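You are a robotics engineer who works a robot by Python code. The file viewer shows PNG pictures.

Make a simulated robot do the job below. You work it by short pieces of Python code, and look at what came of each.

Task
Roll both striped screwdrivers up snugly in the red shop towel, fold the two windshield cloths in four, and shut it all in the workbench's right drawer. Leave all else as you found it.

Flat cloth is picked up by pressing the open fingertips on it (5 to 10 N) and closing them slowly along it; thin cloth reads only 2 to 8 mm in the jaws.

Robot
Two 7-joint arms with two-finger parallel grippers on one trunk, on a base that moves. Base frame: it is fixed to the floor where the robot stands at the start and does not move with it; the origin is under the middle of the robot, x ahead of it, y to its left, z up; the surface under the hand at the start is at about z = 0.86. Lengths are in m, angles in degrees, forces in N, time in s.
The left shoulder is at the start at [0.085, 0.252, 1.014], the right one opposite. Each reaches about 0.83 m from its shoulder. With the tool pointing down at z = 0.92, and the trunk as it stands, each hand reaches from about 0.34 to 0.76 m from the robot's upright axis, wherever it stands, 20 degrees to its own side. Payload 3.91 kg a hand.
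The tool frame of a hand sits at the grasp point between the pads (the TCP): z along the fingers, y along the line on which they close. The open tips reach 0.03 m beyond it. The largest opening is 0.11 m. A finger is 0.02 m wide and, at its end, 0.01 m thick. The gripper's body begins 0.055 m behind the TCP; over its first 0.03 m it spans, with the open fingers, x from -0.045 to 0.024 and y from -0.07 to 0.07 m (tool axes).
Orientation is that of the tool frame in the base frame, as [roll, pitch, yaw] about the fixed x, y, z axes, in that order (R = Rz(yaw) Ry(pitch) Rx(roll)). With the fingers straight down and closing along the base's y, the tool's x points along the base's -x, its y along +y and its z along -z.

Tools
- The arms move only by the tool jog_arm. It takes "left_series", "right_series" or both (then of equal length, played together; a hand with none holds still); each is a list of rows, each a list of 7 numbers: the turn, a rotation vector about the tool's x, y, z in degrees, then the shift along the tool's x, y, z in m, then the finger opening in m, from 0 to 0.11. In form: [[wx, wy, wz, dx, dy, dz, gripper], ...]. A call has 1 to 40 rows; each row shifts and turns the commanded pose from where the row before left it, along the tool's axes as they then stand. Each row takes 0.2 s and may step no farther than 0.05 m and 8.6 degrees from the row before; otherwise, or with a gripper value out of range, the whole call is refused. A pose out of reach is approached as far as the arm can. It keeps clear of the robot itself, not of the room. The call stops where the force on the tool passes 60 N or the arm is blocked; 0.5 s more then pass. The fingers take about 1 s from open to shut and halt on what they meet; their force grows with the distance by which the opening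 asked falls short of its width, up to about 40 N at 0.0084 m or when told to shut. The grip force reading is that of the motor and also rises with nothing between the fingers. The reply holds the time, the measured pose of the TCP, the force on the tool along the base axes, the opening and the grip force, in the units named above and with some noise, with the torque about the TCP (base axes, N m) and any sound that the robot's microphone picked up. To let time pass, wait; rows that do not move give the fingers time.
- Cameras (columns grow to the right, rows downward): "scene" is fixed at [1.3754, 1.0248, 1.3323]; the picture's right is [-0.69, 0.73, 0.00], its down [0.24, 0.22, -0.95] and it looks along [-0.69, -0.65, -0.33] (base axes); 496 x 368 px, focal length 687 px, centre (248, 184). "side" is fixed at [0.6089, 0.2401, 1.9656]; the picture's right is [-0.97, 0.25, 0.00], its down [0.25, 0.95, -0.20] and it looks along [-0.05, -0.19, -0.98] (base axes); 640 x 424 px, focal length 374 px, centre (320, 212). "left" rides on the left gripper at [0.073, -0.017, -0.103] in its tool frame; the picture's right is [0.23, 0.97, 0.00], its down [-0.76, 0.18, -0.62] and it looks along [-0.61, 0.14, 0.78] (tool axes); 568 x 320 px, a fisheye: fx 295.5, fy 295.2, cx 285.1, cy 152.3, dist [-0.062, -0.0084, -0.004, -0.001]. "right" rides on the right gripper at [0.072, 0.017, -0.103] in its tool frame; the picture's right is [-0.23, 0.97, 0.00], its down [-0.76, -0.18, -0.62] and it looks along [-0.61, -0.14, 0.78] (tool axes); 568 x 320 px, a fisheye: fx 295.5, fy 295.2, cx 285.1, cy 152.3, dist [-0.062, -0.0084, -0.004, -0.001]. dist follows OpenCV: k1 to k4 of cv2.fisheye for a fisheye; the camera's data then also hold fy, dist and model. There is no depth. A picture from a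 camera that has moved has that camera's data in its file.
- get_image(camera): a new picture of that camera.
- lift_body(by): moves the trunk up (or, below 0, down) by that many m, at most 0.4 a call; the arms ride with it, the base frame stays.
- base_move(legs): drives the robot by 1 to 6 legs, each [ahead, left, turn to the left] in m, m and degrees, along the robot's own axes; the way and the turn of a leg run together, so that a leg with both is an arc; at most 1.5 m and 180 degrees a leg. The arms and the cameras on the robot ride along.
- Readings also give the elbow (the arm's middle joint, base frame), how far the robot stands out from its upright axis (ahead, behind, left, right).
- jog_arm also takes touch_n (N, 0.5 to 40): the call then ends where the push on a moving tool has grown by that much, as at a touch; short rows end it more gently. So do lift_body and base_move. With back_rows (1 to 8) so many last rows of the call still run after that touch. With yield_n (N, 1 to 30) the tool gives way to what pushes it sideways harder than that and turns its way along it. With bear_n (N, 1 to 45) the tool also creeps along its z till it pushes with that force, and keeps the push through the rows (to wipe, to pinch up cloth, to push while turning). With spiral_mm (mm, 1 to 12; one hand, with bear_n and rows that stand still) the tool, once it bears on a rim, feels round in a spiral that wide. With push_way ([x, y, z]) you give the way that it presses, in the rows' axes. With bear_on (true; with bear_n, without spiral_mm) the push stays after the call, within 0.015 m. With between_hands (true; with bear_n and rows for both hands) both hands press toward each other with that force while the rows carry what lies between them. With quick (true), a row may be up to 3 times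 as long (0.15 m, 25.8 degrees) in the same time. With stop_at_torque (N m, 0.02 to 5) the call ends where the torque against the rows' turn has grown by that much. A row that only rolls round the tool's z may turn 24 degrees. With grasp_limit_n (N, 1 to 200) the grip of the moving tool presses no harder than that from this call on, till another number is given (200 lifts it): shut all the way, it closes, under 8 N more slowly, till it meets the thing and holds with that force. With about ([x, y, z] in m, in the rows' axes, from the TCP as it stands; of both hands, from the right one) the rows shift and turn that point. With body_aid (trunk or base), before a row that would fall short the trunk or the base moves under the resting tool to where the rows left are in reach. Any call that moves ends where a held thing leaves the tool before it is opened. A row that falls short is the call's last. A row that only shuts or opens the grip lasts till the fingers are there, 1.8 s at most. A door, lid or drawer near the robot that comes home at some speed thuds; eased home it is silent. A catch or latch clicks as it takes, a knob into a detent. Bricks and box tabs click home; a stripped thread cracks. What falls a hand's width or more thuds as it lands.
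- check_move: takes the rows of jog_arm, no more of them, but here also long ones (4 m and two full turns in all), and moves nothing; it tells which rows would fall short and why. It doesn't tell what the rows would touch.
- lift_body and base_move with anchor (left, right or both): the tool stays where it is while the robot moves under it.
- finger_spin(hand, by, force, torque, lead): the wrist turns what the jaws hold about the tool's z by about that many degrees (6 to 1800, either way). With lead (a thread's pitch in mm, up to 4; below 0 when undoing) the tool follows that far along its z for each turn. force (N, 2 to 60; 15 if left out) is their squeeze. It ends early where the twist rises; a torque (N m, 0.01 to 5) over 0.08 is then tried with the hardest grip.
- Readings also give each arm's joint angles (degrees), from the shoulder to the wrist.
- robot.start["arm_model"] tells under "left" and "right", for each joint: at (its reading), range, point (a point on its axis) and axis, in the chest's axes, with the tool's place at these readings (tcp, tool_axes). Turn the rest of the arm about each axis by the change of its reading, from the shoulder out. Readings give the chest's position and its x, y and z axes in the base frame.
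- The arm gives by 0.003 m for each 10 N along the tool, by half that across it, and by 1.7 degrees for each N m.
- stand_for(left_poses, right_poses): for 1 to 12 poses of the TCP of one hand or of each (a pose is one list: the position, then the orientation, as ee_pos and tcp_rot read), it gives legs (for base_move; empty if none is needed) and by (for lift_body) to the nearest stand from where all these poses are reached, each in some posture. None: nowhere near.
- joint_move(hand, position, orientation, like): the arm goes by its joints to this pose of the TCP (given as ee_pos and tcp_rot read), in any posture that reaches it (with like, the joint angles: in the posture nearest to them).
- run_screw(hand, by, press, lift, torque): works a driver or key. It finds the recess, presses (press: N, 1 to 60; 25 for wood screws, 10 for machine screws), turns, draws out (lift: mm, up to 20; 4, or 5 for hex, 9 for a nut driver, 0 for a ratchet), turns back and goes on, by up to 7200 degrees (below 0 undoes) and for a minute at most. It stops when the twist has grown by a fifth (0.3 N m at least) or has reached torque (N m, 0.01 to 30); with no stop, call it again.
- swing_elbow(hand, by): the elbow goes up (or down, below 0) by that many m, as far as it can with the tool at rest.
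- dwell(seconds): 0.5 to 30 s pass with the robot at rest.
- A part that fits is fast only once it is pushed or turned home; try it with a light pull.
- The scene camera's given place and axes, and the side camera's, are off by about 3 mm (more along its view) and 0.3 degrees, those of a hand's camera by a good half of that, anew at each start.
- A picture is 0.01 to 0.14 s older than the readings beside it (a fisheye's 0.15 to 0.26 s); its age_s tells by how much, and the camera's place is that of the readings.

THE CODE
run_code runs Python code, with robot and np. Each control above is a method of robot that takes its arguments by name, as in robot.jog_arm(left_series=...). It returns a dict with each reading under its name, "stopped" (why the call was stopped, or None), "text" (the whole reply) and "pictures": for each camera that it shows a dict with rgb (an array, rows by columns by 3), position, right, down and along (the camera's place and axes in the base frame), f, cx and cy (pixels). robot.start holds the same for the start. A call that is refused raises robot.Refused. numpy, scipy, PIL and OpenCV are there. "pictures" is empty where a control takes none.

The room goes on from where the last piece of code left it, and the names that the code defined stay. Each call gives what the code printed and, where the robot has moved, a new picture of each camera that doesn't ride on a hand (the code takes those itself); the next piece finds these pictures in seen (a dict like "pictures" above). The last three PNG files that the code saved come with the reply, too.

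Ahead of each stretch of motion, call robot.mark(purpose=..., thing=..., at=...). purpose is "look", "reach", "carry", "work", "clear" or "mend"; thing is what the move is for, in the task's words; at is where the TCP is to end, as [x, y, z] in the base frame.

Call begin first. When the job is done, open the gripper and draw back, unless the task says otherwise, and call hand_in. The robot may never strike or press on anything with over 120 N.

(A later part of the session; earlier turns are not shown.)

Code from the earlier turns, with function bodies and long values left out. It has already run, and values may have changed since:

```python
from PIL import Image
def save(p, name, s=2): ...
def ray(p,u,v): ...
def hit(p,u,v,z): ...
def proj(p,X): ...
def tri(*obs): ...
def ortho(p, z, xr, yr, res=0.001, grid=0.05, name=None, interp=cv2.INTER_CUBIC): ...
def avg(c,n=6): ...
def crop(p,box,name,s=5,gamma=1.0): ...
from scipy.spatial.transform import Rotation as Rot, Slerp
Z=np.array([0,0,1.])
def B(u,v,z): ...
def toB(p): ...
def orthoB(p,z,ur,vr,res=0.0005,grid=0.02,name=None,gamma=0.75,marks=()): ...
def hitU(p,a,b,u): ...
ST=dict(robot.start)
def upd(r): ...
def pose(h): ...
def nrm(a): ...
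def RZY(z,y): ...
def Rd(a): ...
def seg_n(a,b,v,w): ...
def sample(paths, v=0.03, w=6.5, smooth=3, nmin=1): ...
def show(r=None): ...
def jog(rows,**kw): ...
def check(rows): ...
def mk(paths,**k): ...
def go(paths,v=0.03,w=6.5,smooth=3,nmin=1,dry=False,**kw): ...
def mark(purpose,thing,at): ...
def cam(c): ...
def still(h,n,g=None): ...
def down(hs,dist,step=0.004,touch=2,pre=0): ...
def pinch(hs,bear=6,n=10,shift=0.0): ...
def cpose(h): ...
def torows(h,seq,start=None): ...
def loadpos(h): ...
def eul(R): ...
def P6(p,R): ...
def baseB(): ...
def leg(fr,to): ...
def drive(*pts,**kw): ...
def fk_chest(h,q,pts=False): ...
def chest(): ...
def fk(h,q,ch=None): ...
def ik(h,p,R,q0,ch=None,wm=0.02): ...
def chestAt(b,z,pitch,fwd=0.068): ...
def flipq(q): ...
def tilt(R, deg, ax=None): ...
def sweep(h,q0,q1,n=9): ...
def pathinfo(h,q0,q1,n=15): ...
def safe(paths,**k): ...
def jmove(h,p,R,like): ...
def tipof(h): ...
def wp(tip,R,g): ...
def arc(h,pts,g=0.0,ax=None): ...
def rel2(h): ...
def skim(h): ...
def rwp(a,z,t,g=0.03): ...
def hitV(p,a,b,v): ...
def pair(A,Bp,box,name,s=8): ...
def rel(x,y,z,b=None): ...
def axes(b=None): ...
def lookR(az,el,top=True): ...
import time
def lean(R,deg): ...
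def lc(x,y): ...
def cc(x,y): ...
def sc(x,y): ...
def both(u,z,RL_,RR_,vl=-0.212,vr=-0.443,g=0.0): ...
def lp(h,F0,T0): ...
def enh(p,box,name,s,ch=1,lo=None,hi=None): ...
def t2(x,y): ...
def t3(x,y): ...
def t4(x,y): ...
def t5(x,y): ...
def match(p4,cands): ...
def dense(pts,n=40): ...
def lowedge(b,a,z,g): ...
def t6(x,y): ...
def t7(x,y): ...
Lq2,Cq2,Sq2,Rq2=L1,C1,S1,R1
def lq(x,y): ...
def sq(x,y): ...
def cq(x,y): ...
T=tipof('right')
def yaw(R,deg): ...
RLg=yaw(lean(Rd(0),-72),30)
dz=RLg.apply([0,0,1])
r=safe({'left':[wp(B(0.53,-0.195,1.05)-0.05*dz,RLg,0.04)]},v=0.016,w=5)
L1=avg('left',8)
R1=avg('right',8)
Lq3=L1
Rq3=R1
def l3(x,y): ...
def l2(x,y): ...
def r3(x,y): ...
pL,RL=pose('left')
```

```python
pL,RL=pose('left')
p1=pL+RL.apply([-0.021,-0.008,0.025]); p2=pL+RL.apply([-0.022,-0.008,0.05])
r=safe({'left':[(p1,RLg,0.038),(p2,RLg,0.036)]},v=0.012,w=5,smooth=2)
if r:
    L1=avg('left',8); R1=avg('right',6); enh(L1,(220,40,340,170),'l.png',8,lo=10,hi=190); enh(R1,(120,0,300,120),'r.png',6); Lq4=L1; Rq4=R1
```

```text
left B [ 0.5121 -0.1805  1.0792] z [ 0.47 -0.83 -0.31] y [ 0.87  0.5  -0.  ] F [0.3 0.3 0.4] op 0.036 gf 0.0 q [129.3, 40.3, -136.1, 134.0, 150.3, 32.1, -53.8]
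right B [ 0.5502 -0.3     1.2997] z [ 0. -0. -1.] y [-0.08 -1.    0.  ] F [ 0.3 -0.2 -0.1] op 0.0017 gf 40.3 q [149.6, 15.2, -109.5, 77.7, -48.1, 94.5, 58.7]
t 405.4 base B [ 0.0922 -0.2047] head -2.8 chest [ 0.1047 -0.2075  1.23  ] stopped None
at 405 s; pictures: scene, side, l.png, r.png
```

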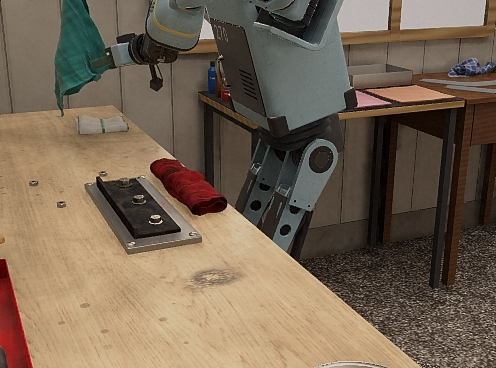

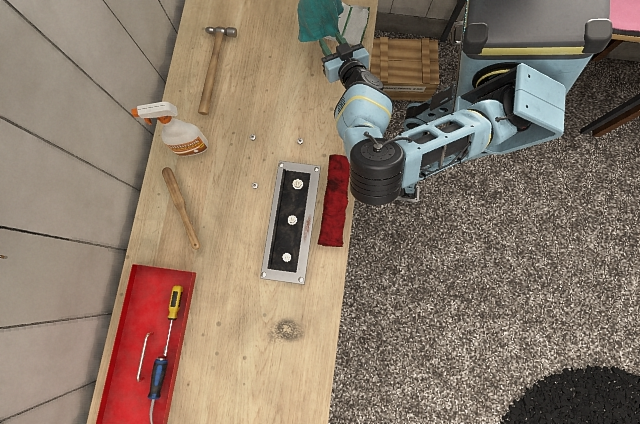

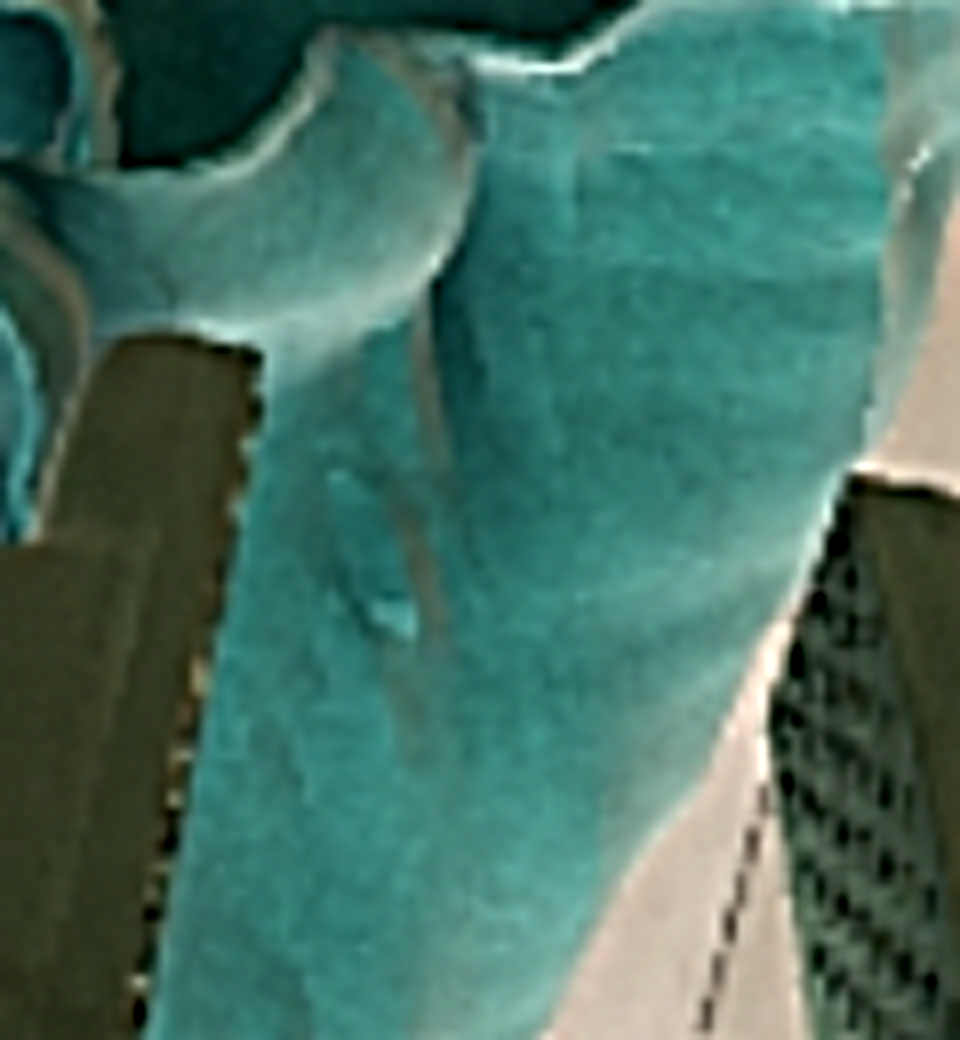

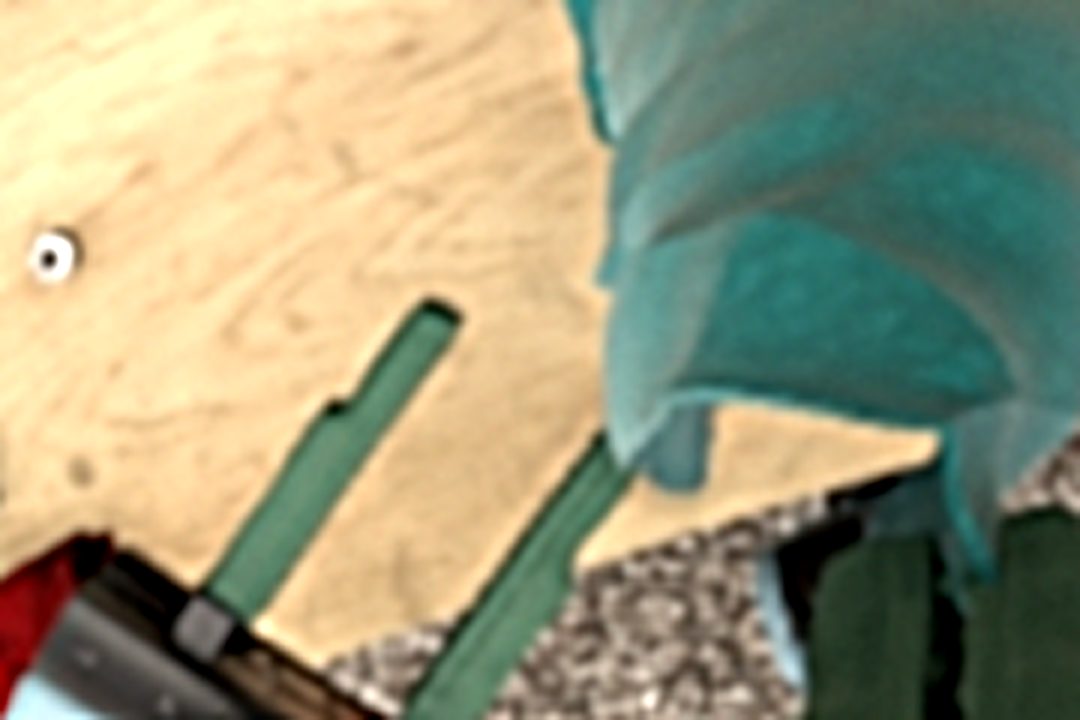

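```python
pL,RL=pose('left')
mark('mend','teal windshield cloth, second corner (finger brushed it)',pL+RL.apply([0,0,-0.04]))
r=safe({'left':[(pL+RL.apply([0.004,0.0,-0.04]),RLg,0.052)]},v=0.01,w=5,smooth=2)
time.sleep(3)
pics=[]
for i in range(3):
    time.sleep(1); a=robot.get_image(camera='right'); pics.append(a['pictures']['right']); print(a.get('time_s'))
L1=avg('left',8); R1=avg('right',6); enh(L1,(200,0,380,200),'l.png',5.5,lo=10,hi=190); enh(R1,(120,0,300,120),'r.png',6); Lq5=L1; Rq5=R1
enh(pics[0],(120,0,300,120),'r0.png',6)
```

```text
left B [ 0.4922 -0.146   1.0886] z [ 0.48 -0.82 -0.31] y [0.86 0.5  0.  ] F [0.7 0.3 0.2] op 0.0531 gf 0.1 q [133.8, 47.9, -140.4, 139.7, 148.8, 30.0, -55.9]
right B [ 0.5503 -0.3002  1.2997] z [ 0. -0. -1.] y [-0.09 -1.    0.  ] F [ 0.3  0.  -0.2] op 0.0017 gf 40.0 q [149.6, 15.2, -109.5, 77.7, -48.1, 94.5, 58.7]
t 407.2 base B [ 0.0922 -0.2047] head -2.8 chest [ 0.1048 -0.2075  1.23  ] stopped None
None
None
None
at 407 s; pictures: scene, side, l.png, r.png, r0.png
```

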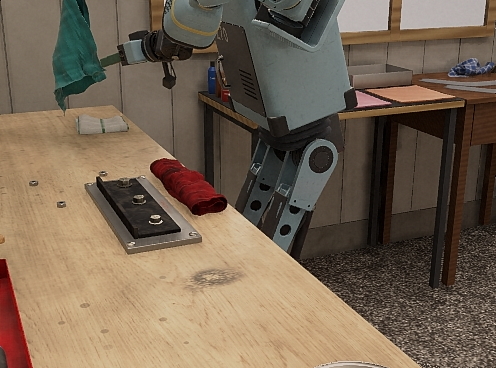

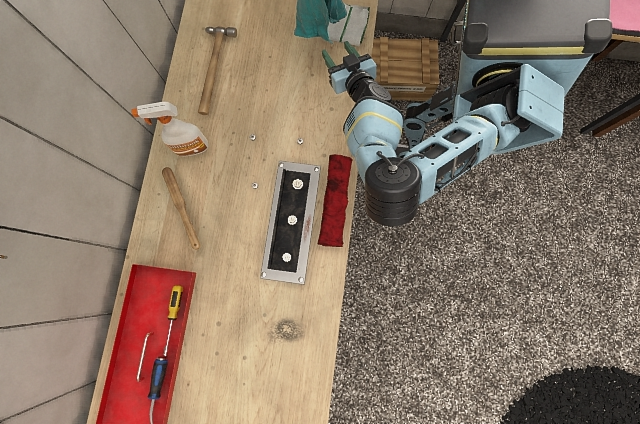

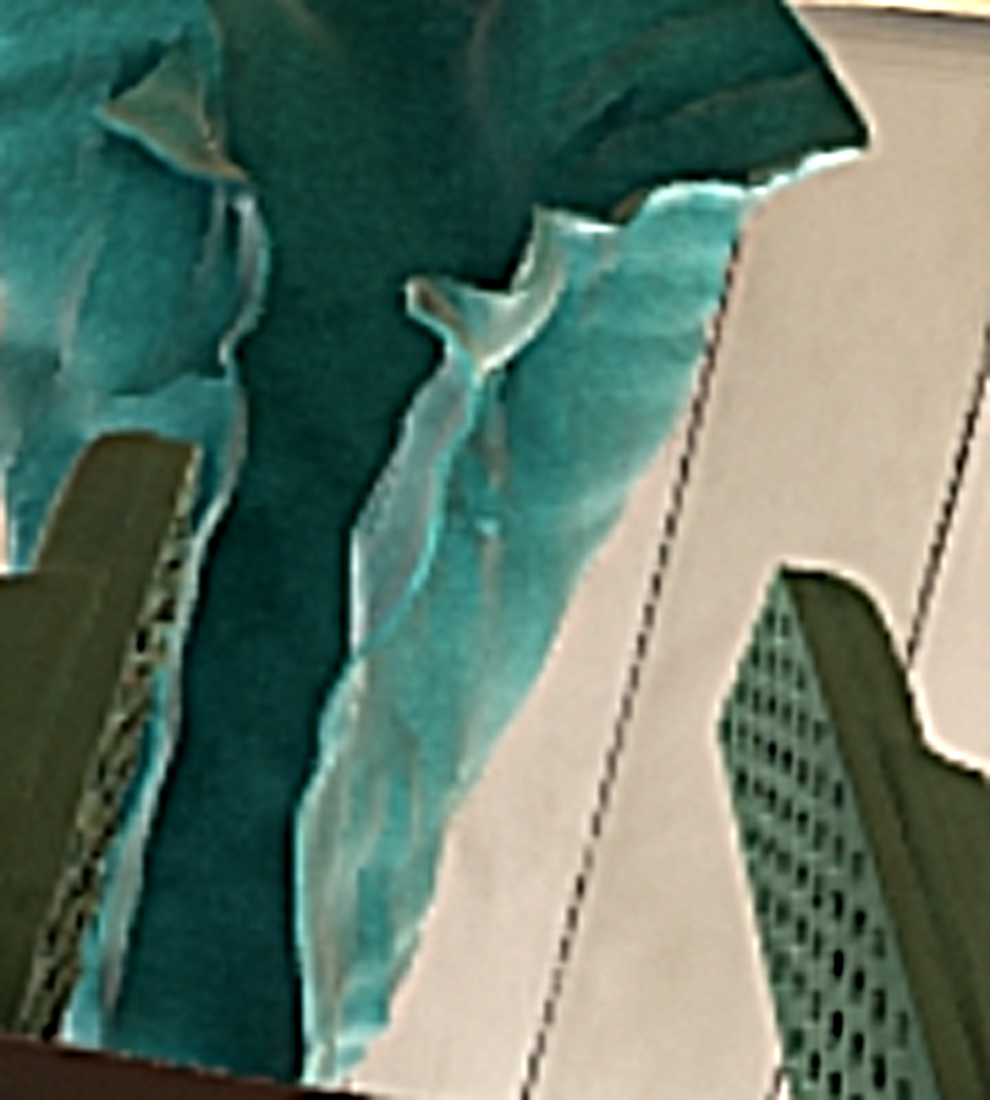

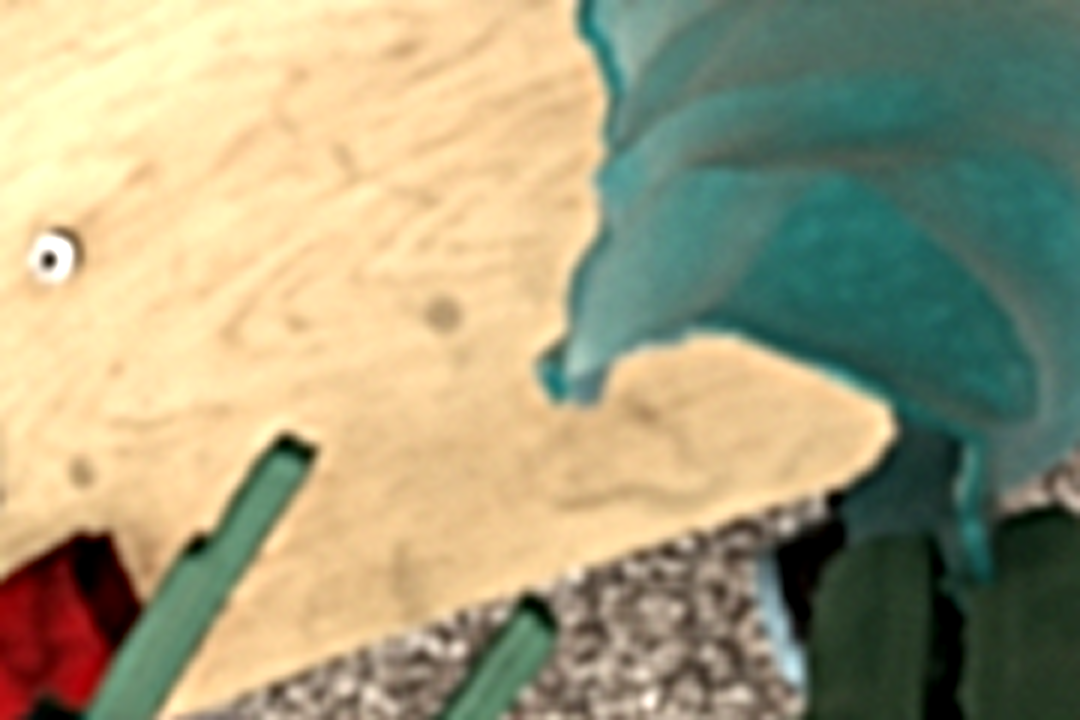

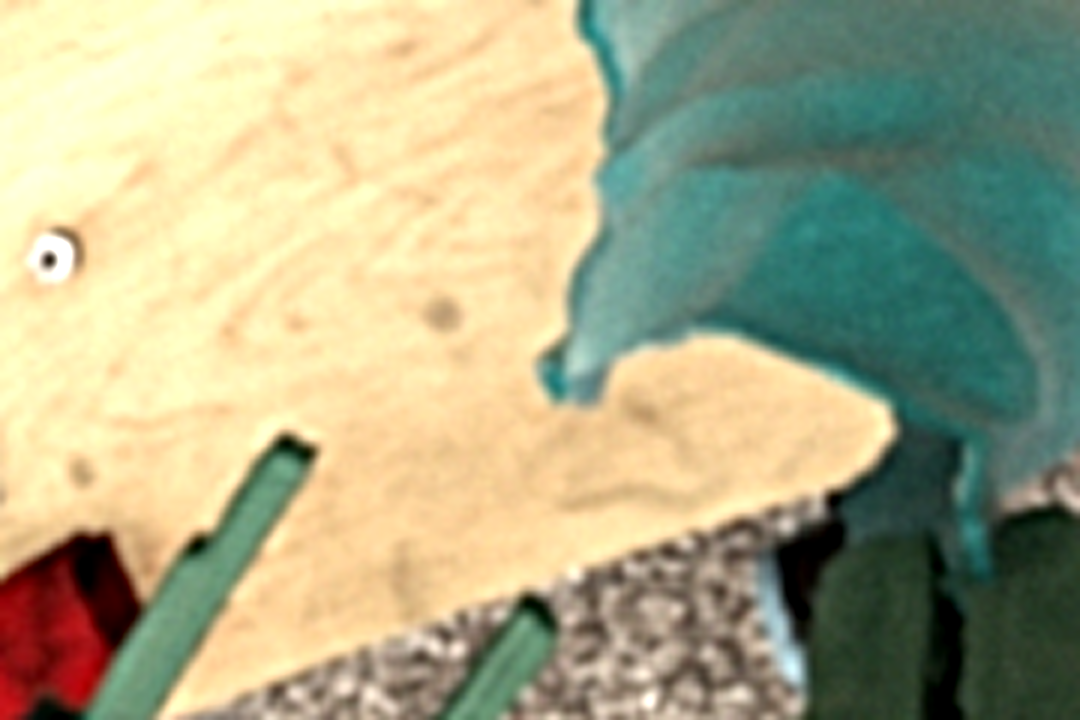

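```python
pL,RL=pose('left')
off=[]
for s,px in[(-1,(535,603)),(1,(295,443))]:
    t=pL+RL.apply([0,s*0.0315,0.03]); q=(proj(Rq5,t)-[120,0]+0.42)*6; off.append(q-px); print(q,px)
off=np.mean(off,0); print(off)
def l5(x,y): return (Lq5,200+x/5.5-0.41,y/5.5-0.41)
def r5(x,y): return (Rq5,120+(x+off[0])/6-0.42,(y+off[1])/6-0.42)
for nm,obs in dict(A=[l5(408,305),r5(562,402)],A_=[l5(412,283),r5(562,402)],v=[l5(475,375),r5(542,372)],bulge=[l5(352,540),r5(595,400)],e=[l5(355,660),r5(595,400)]).items():
    X,res=tri(*obs); print(nm,toB(X),np.round(res,4),'tool',RL.inv().apply(X-pL),'dist',round(np.linalg.norm(X-tipof('right')),3))
```

```text
[588.7813 626.1136] (535, 603)
[351.6617 460.9846] (295, 443)
[55.2215 20.5491]
A [ 0.5135 -0.2037  1.057 ] [0.0002 0.0002] tool [ 0.0112 -0.0107  0.0674] dist 0.237
A_ [ 0.5128 -0.2028  1.0544] [0.0003 0.0003] tool [ 0.014  -0.0109  0.0671] dist 0.239
v [ 0.524  -0.2043  1.0637] [0.0009 0.0009] tool [ 0.0031 -0.0019  0.0708] dist 0.229
bulge [ 0.5221 -0.2201  1.088 ] [0.0011 0.0011] tool [-0.024  -0.0115  0.0753] dist 0.201
e [ 0.5283 -0.2252  1.1052] [0.002 0.002] tool [-0.0427 -0.0085  0.0771] dist 0.182
at 407 s; pictures: none, as the robot has not moved
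```

```python
pL,RL=pose('left')
mark('reach','teal windshield cloth, second corner',pL+RL.apply([0.003,-0.007,0.054]))
p1=pL+RL.apply([0.003,-0.007,0.02]); p2=pL+RL.apply([0.003,-0.007,0.054])
r=safe({'left':[(p1,RLg,0.05),(p2,RLg,0.046)]},v=0.01,w=5,smooth=2)
if r:
    L1=avg('left',8); R1=avg('right',6); enh(L1,(200,0,380,200),'l.png',5.5,lo=10,hi=190); enh(R1,(120,0,300,120),'r.png',6); Lq6=L1; Rq6=R1
```

```text
left B [ 0.5113 -0.1934  1.0689] z [ 0.48 -0.82 -0.31] y [0.86 0.5  0.  ] F [0.4 0.5 0.2] op 0.0469 gf 0.0 q [127.4, 36.9, -135.8, 133.1, 151.1, 35.3, -54.2]
right B [ 0.5504 -0.3001  1.2997] z [ 0. -0. -1.] y [-0.09 -1.    0.  ] F [ 0.4  0.1 -0.2] op 0.0017 gf 40.3 q [149.6, 15.2, -109.5, 77.7, -48.1, 94.5, 58.7]
t 408.9 base B [ 0.0922 -0.2047] head -2.8 chest [ 0.1049 -0.2075  1.23  ] stopped None
at 409 s; pictures: scene, side, l.png, r.png
```

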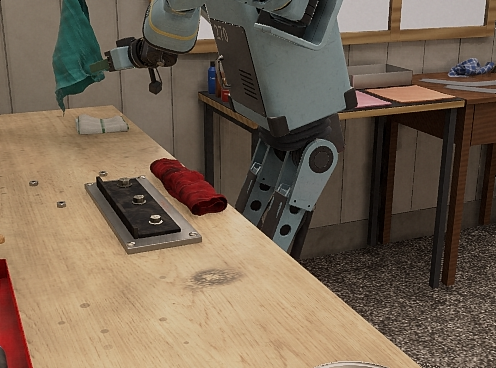

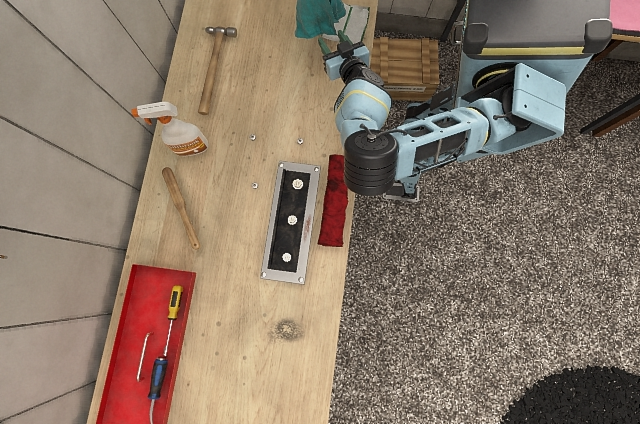

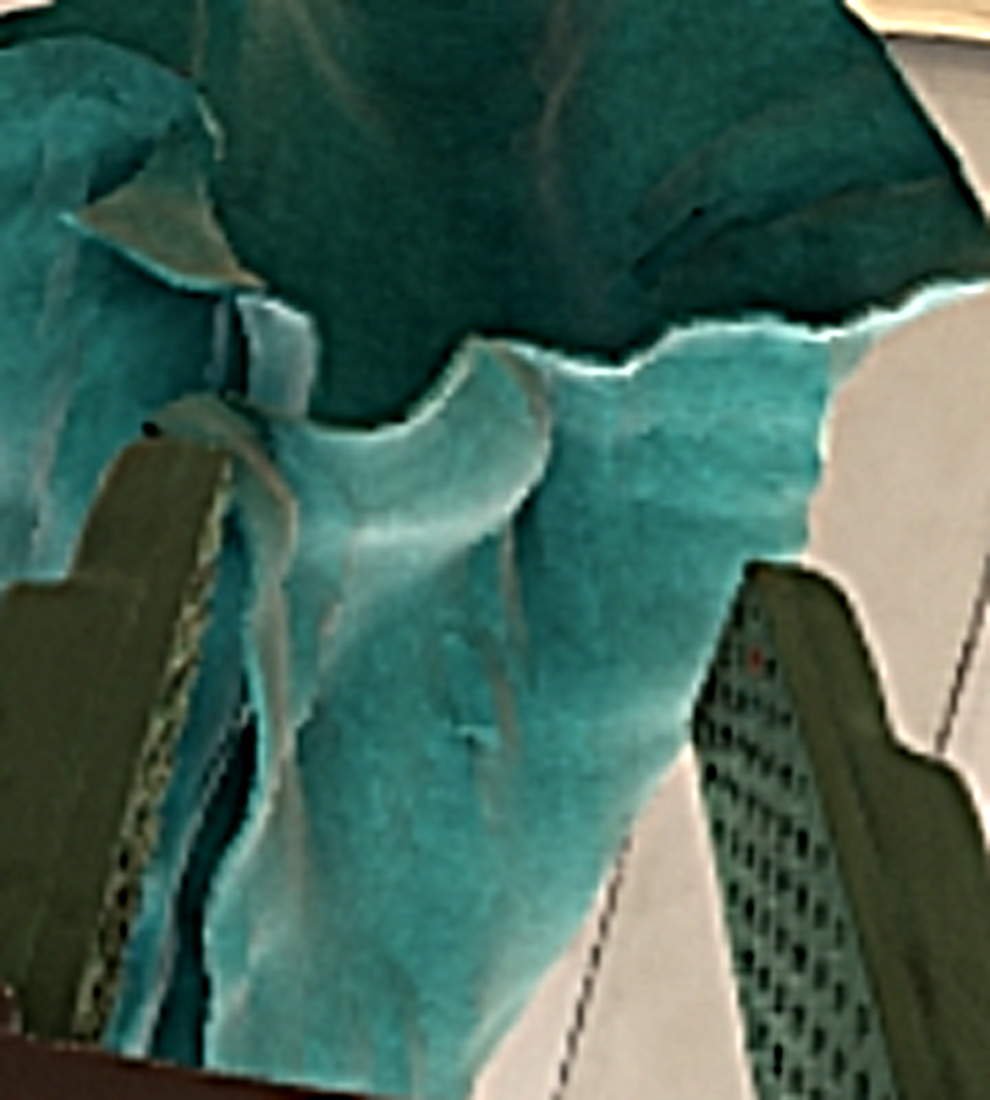

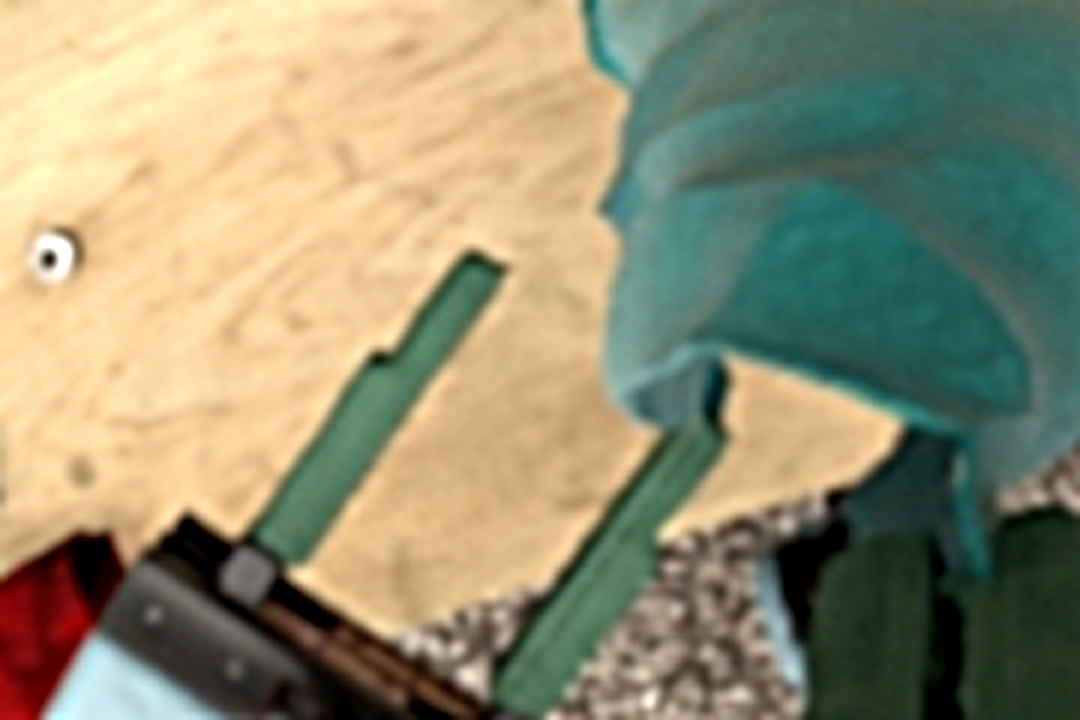

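```python
pL,RL=pose('left')
r=safe({'left':[(pL+RL.apply([0,-0.008,-0.004]),RLg,0.085)]},v=0.004,smooth=2)
seq=[]
for i in range(3):
    r=upd(robot.dwell(seconds=2.6)); seq.append(avg('right',2)); print(ST['time_s'])
L1=avg('left',8); R1=avg('right',6); enh(L1,(200,0,380,200),'l.png',5.5,lo=10,hi=190); Lq7=L1; Rq7=R1
ims=[np.asarray(p['rgb'])[10:110,170:270] for p in seq]
Image.fromarray(np.concatenate(ims,1)).resize((300*4,100*4),Image.BICUBIC).save('r0.png'); enh(R1,(120,0,300,120),'r.png',6)
```

```text
left B [ 0.5021 -0.1934  1.0702] z [ 0.47 -0.83 -0.31] y [ 0.87  0.5  -0.  ] F [ 0.3  0.2 -0.1] op 0.0851 gf 0.0 q [127.6, 37.0, -136.1, 134.7, 151.2, 36.5, -54.6]
right B [ 0.5503 -0.3003  1.2997] z [ 0. -0. -1.] y [-0.09 -1.    0.  ] F [0.3 0.1 0. ] op 0.0017 gf 40.3 q [149.6, 15.2, -109.5, 77.7, -48.1, 94.5, 58.7]
t 410.6 base B [ 0.0922 -0.2047] head -2.8 chest [ 0.1047 -0.2077  1.23  ] stopped None
413.8
416.9
419.5
at 419 s; pictures: scene, side, l.png, r0.png, r.png
```

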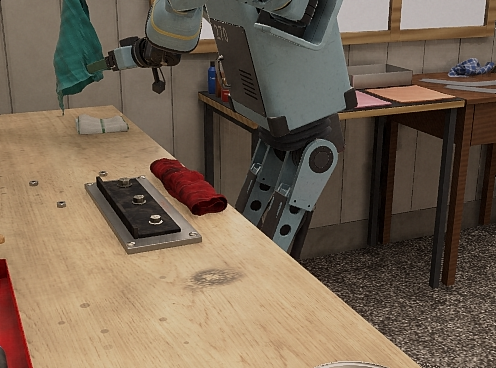

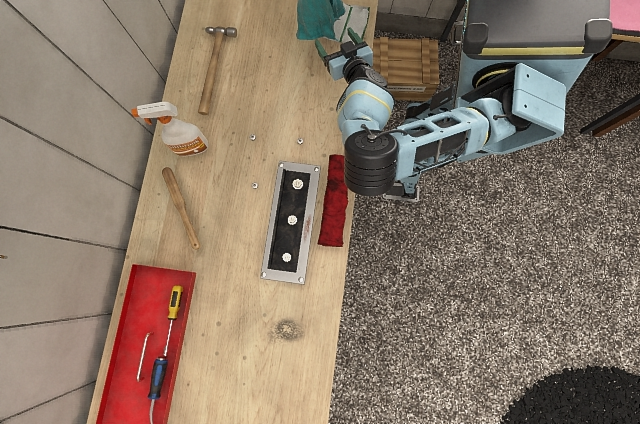

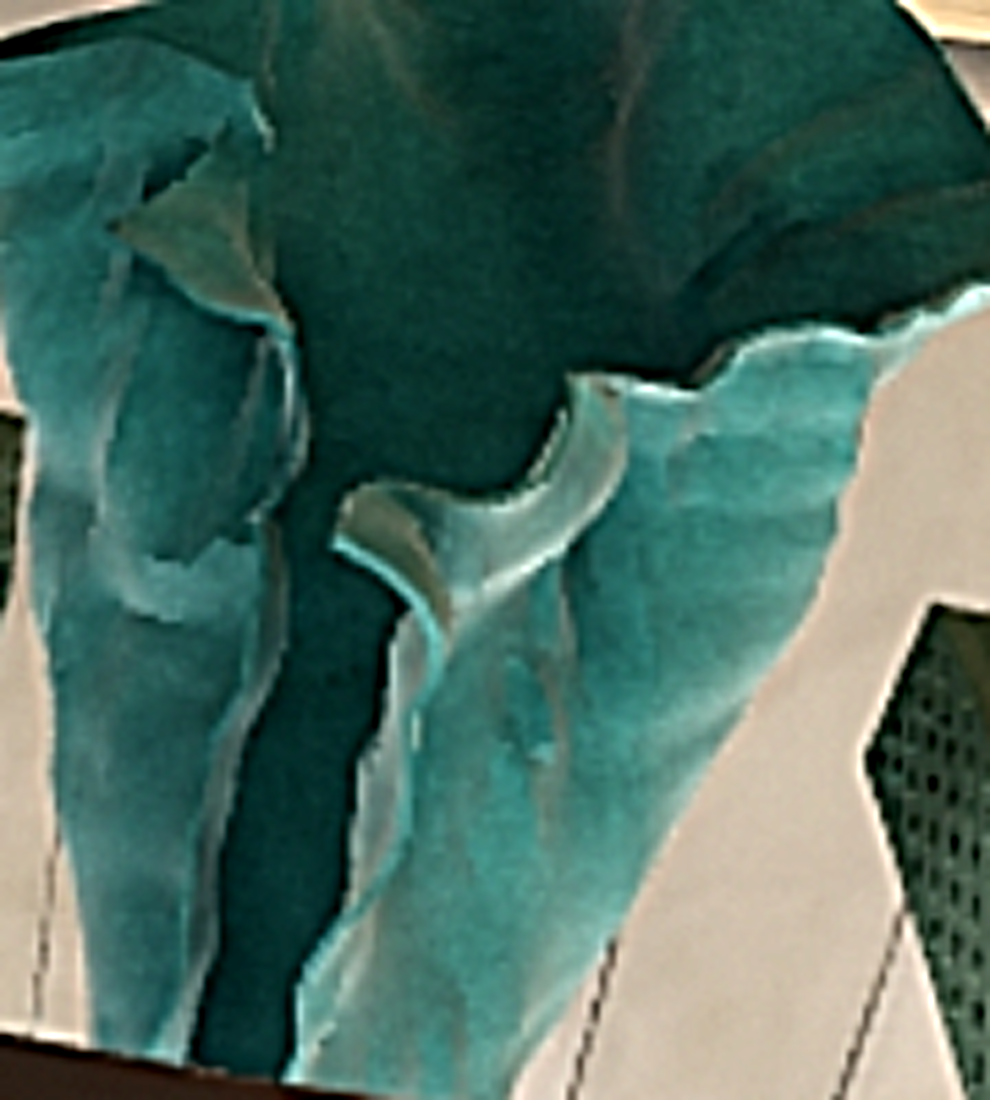

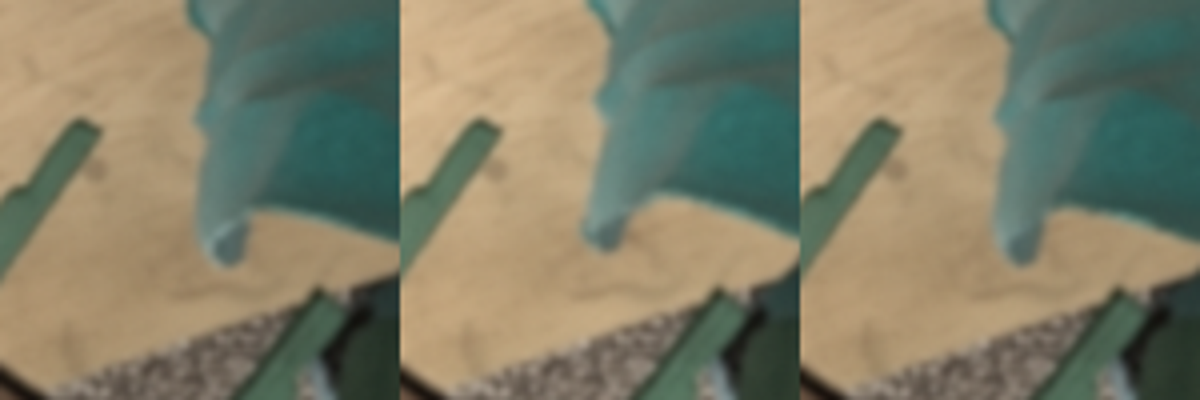

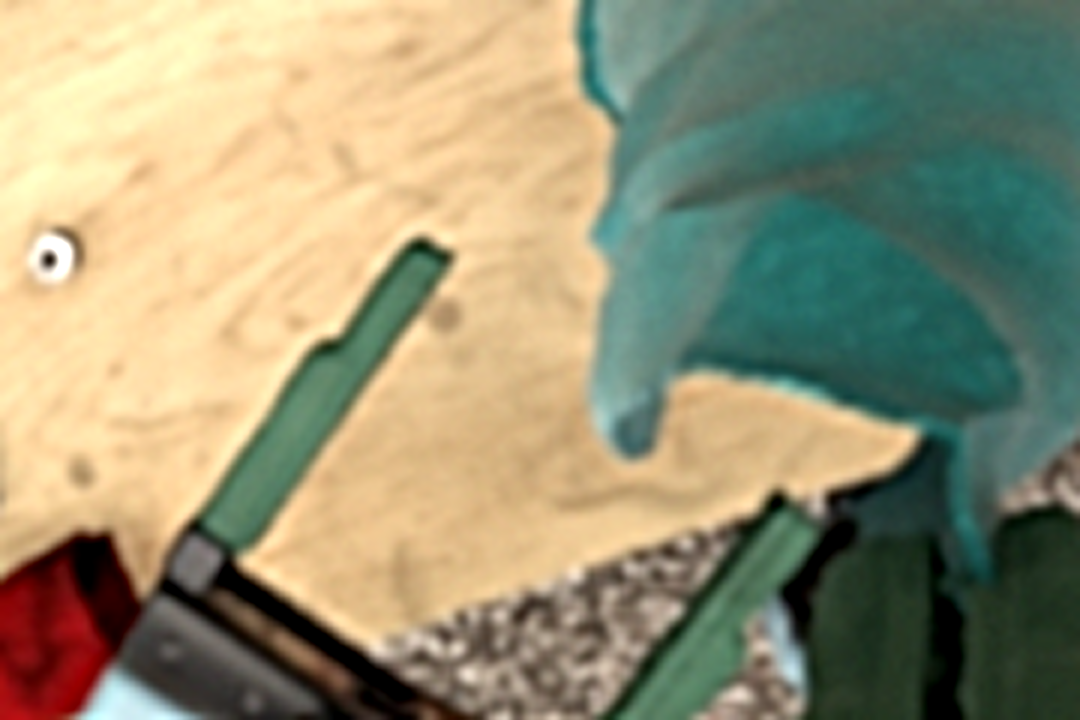

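```python
pL,RL=pose('left')
r=safe({'left':[(pL+RL.apply([0.002,-0.004,0.008]),RLg,0.06),(pL+RL.apply([0.002,-0.005,0.010]),RLg,0.03)]},v=0.004,smooth=1,nmin=4)
L1=avg('left',3); enh(L1,(200,0,380,200),'l0.png',4,lo=10,hi=190)
r=jog({'left':still('left',1,0.0)}); show(r)
L1=avg('left',4); R1=avg('right',4); enh(L1,(200,0,380,200),'l.png',4,lo=10,hi=190); enh(R1,(120,0,300,120),'r.png',5)
print(np.linalg.norm(tipof('left')-tipof('right')))
```

```text
left B [ 0.5025 -0.2038  1.0652] z [ 0.47 -0.83 -0.31] y [0.87 0.5  0.  ] F [0.5 0.3 0.1] op 0.03 gf 0.0 q [126.4, 34.7, -135.4, 133.7, 151.9, 38.0, -54.7]
right B [ 0.5503 -0.3002  1.2996] z [ 0. -0. -1.] y [-0.09 -1.    0.  ] F [ 0.4 -0.1  0.1] op 0.0017 gf 39.6 q [149.6, 15.2, -109.5, 77.7, -48.1, 94.5, 58.7]
t 420.5 base B [ 0.0922 -0.2047] head -2.8 chest [ 0.1048 -0.2076  1.23  ] stopped None
left B [ 0.5024 -0.2035  1.0651] z [ 0.47 -0.83 -0.31] y [0.87 0.5  0.  ] F [ 0.4  0.5 -0.1] op 0.002 gf 39.7 q [126.4, 34.7, -135.4, 133.7, 151.9, 38.0, -54.7]
right B [ 0.5503 -0.3001  1.2997] z [ 0. -0. -1.] y [-0.09 -1.    0.  ] F [ 0.3  0.1 -0.1] op 0.0017 gf 39.9 q [149.6, 15.2, -109.5, 77.7, -48.1, 94.5, 58.7]
t 422.0 base B [ 0.0922 -0.2047] head -2.8 chest [ 0.1048 -0.2075  1.23  ] stopped None
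0.22811235925048273
at 423 s; pictures: scene, side, l0.png, l.png, r.png
```

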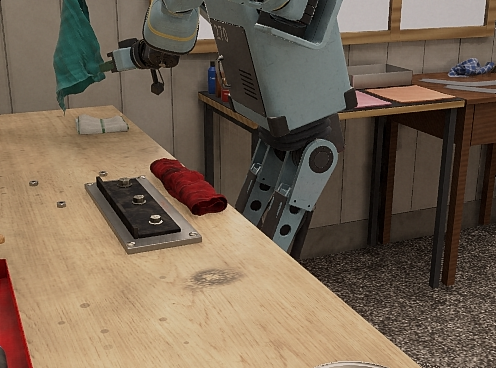

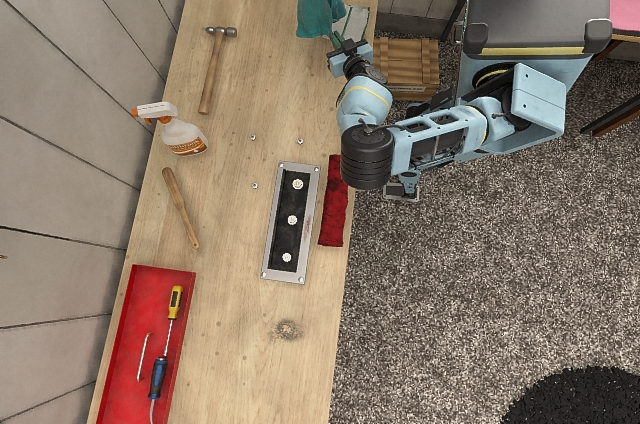

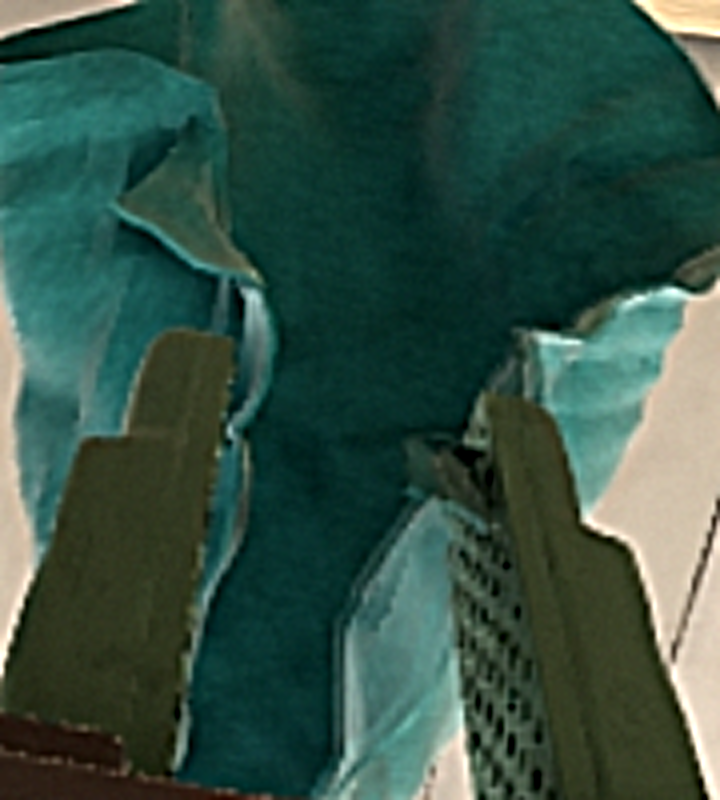

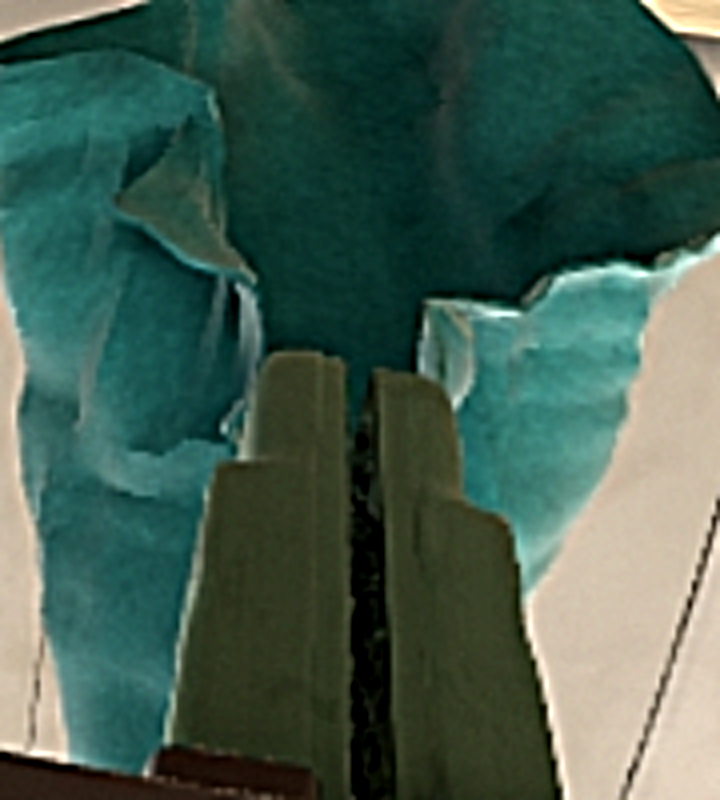

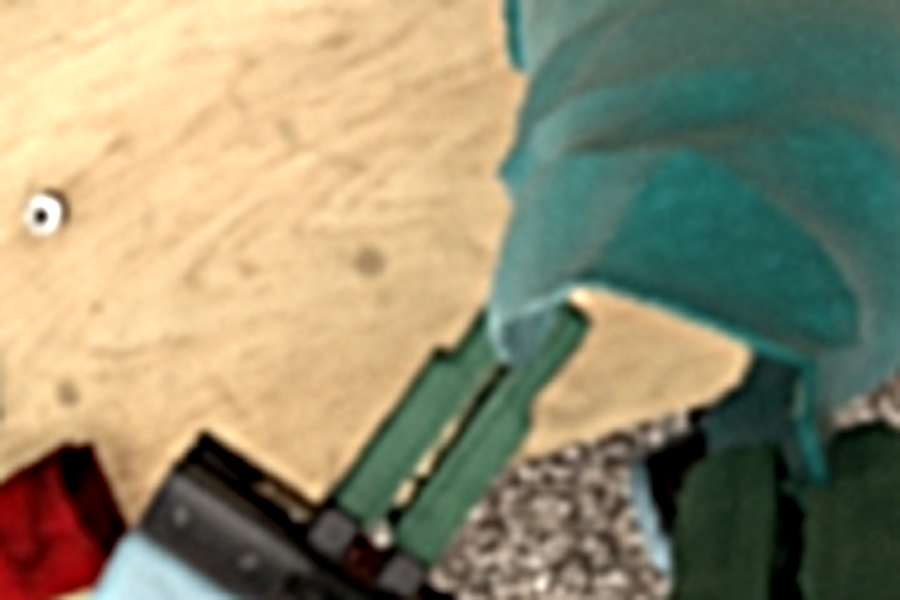

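```python
mark('work','teal windshield cloth (spread it between the hands)',B(0.47,-0.06,1.21))
pl=[wp(B(0.50,-0.165,1.085),yaw(lean(Rd(0),-55),20),0.0),wp(B(0.485,-0.10,1.135),yaw(lean(Rd(0),-28),8),0.0),wp(B(0.47,-0.063,1.18),lean(Rd(0),-4),0.0)]
pr=[wp(B(0.535,-0.305,1.255),Rd(-65),0.0),wp(B(0.505,-0.305,1.22),Rd(-32),0.0),wp(B(0.47,-0.295,1.18),lean(Rd(0),0),0.0)]
for a,b in zip(pl,pr): print(np.linalg.norm((a[0]+0.03*a[1].apply([0,0,1]))-(b[0]+0.03*b[1].apply([0,0,1]))))
r=safe({'left':pl,'right':pr},v=0.018,w=6)
if r:
    L1=avg('left',4); R1=avg('right',4); C1=avg('scene',6); save(L1,'l.png',1.5); save(R1,'r.png',1.5); crop(C1,(70,0,170,150),'c.png',7,0.7)
```

```text
0.2229910312097775
0.22282279955157192
0.23199999999999993
NOT RUN: left hand would fall short: row 7, 8, 9, 10, 11 (row 7: joint 3, 5 at its end (1 is at the shoulder); short by 0.012 m and 4.0 degrees; another posture of the arm reaches the last pose; with body_aid the robot looks for a place from which the rows are in reach)
at 423 s; pictures: scene, side
```

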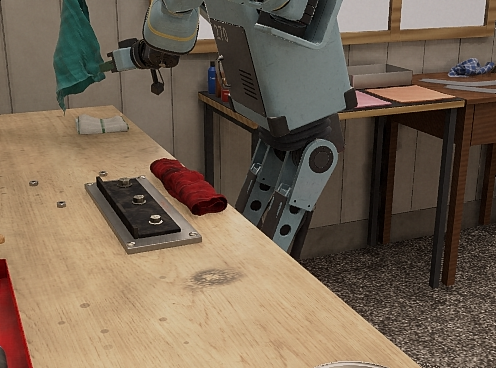

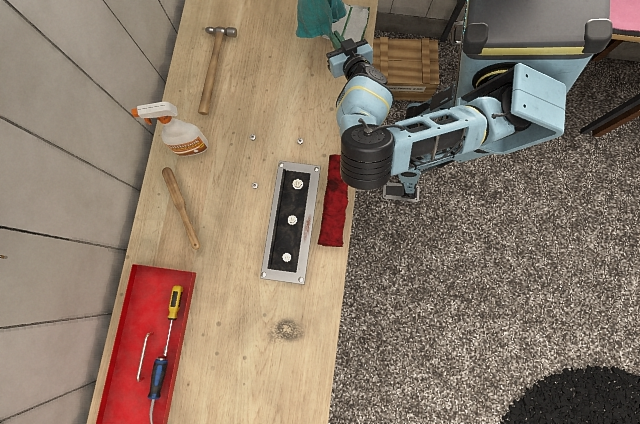

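```python
def tryp(pl,pr,v=0.018,w=6):
    print([round(np.linalg.norm((a[0]+0.03*a[1].apply([0,0,1]))-(b[0]+0.03*b[1].apply([0,0,1]))),3) for a,b in zip(pl,pr)])
    t=check(mk({'left':pl,'right':pr},v=v,w=w)); print(t[:300]); return 'every row is in reach' in t
cands=[]
for y1,l1,y2,l2_,u1 in[(0,-68,-8,-40,0.53),(5,-65,0,-40,0.53),(-5,-70,-12,-42,0.54),(8,-62,-5,-35,0.52)]:
    pl=[wp(B(u1,-0.175,1.075),yaw(lean(Rd(0),l1),y1),0.0),wp(B(u1-0.01,-0.105,1.125),yaw(lean(Rd(0),l2_),y2),0.0),wp(B(0.48,-0.063,1.18),lean(Rd(0),-4),0.0)]
    pr=[wp(B(0.55,-0.302,1.26),Rd(-65),0.0),wp(B(0.52,-0.305,1.225),Rd(-32),0.0),wp(B(0.48,-0.295,1.18),lean(Rd(0),0),0.0)]
    if tryp(pl,pr): cands.append((pl,pr))
print(len(cands))
```

```text
[np.float64(0.225), np.float64(0.224), np.float64(0.232)]
every row is in reach
[np.float64(0.225), np.float64(0.224), np.float64(0.232)]
every row is in reach
[np.float64(0.225), np.float64(0.224), np.float64(0.232)]
every row is in reach
[np.float64(0.226), np.float64(0.224), np.float64(0.232)]
every row is in reach
4
at 423 s; pictures: scene, side
```

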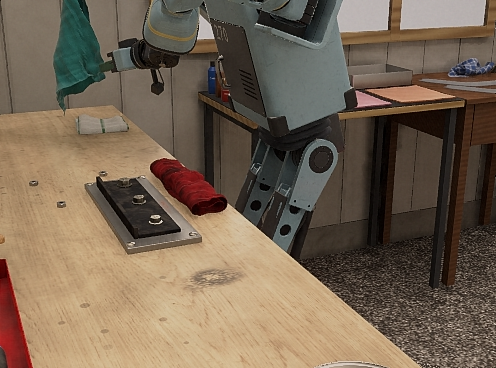

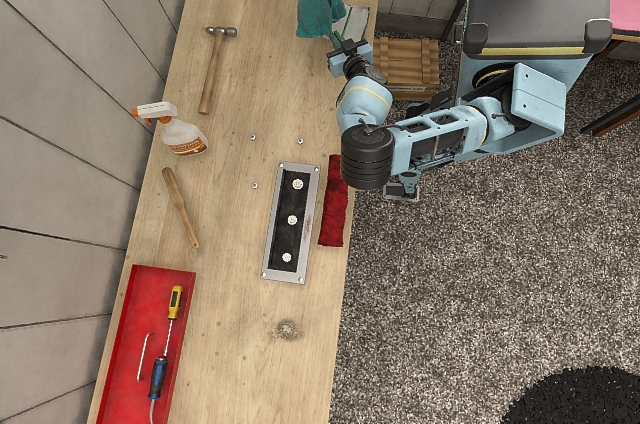

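```python
pl,pr=cands[1]
r=safe({'left':pl,'right':pr},v=0.018,w=6)
if r:
    L1=avg('left',4); R1=avg('right',4); C1=avg('scene',6); save(L1,'l.png',1.5); save(R1,'r.png',1.5); crop(C1,(70,0,170,150),'c.png',7,0.7)
```

```text
left B [ 0.4807 -0.0611  1.2113] z [-0.01 -0.07 -1.  ] y [ 1.   -0.   -0.01] F [ 0.3  0.4 -0.1] op 0.002 gf 39.8 q [151.7, 40.2, -113.7, 114.3, 126.2, -81.3, -22.4]
right B [ 0.4798 -0.2945  1.2103] z [ 0.  0. -1.] y [ 1. -0. -0.] F [0.4 0.1 0. ] op 0.0017 gf 39.8 q [136.3, 24.7, -95.6, 104.3, -61.2, 90.5, -14.4]
t 427.0 base B [ 0.0922 -0.2048] head -2.8 chest [ 0.1049 -0.2077  1.2298] stopped None
at 428 s; pictures: scene, side, l.png, r.png, c.png
```

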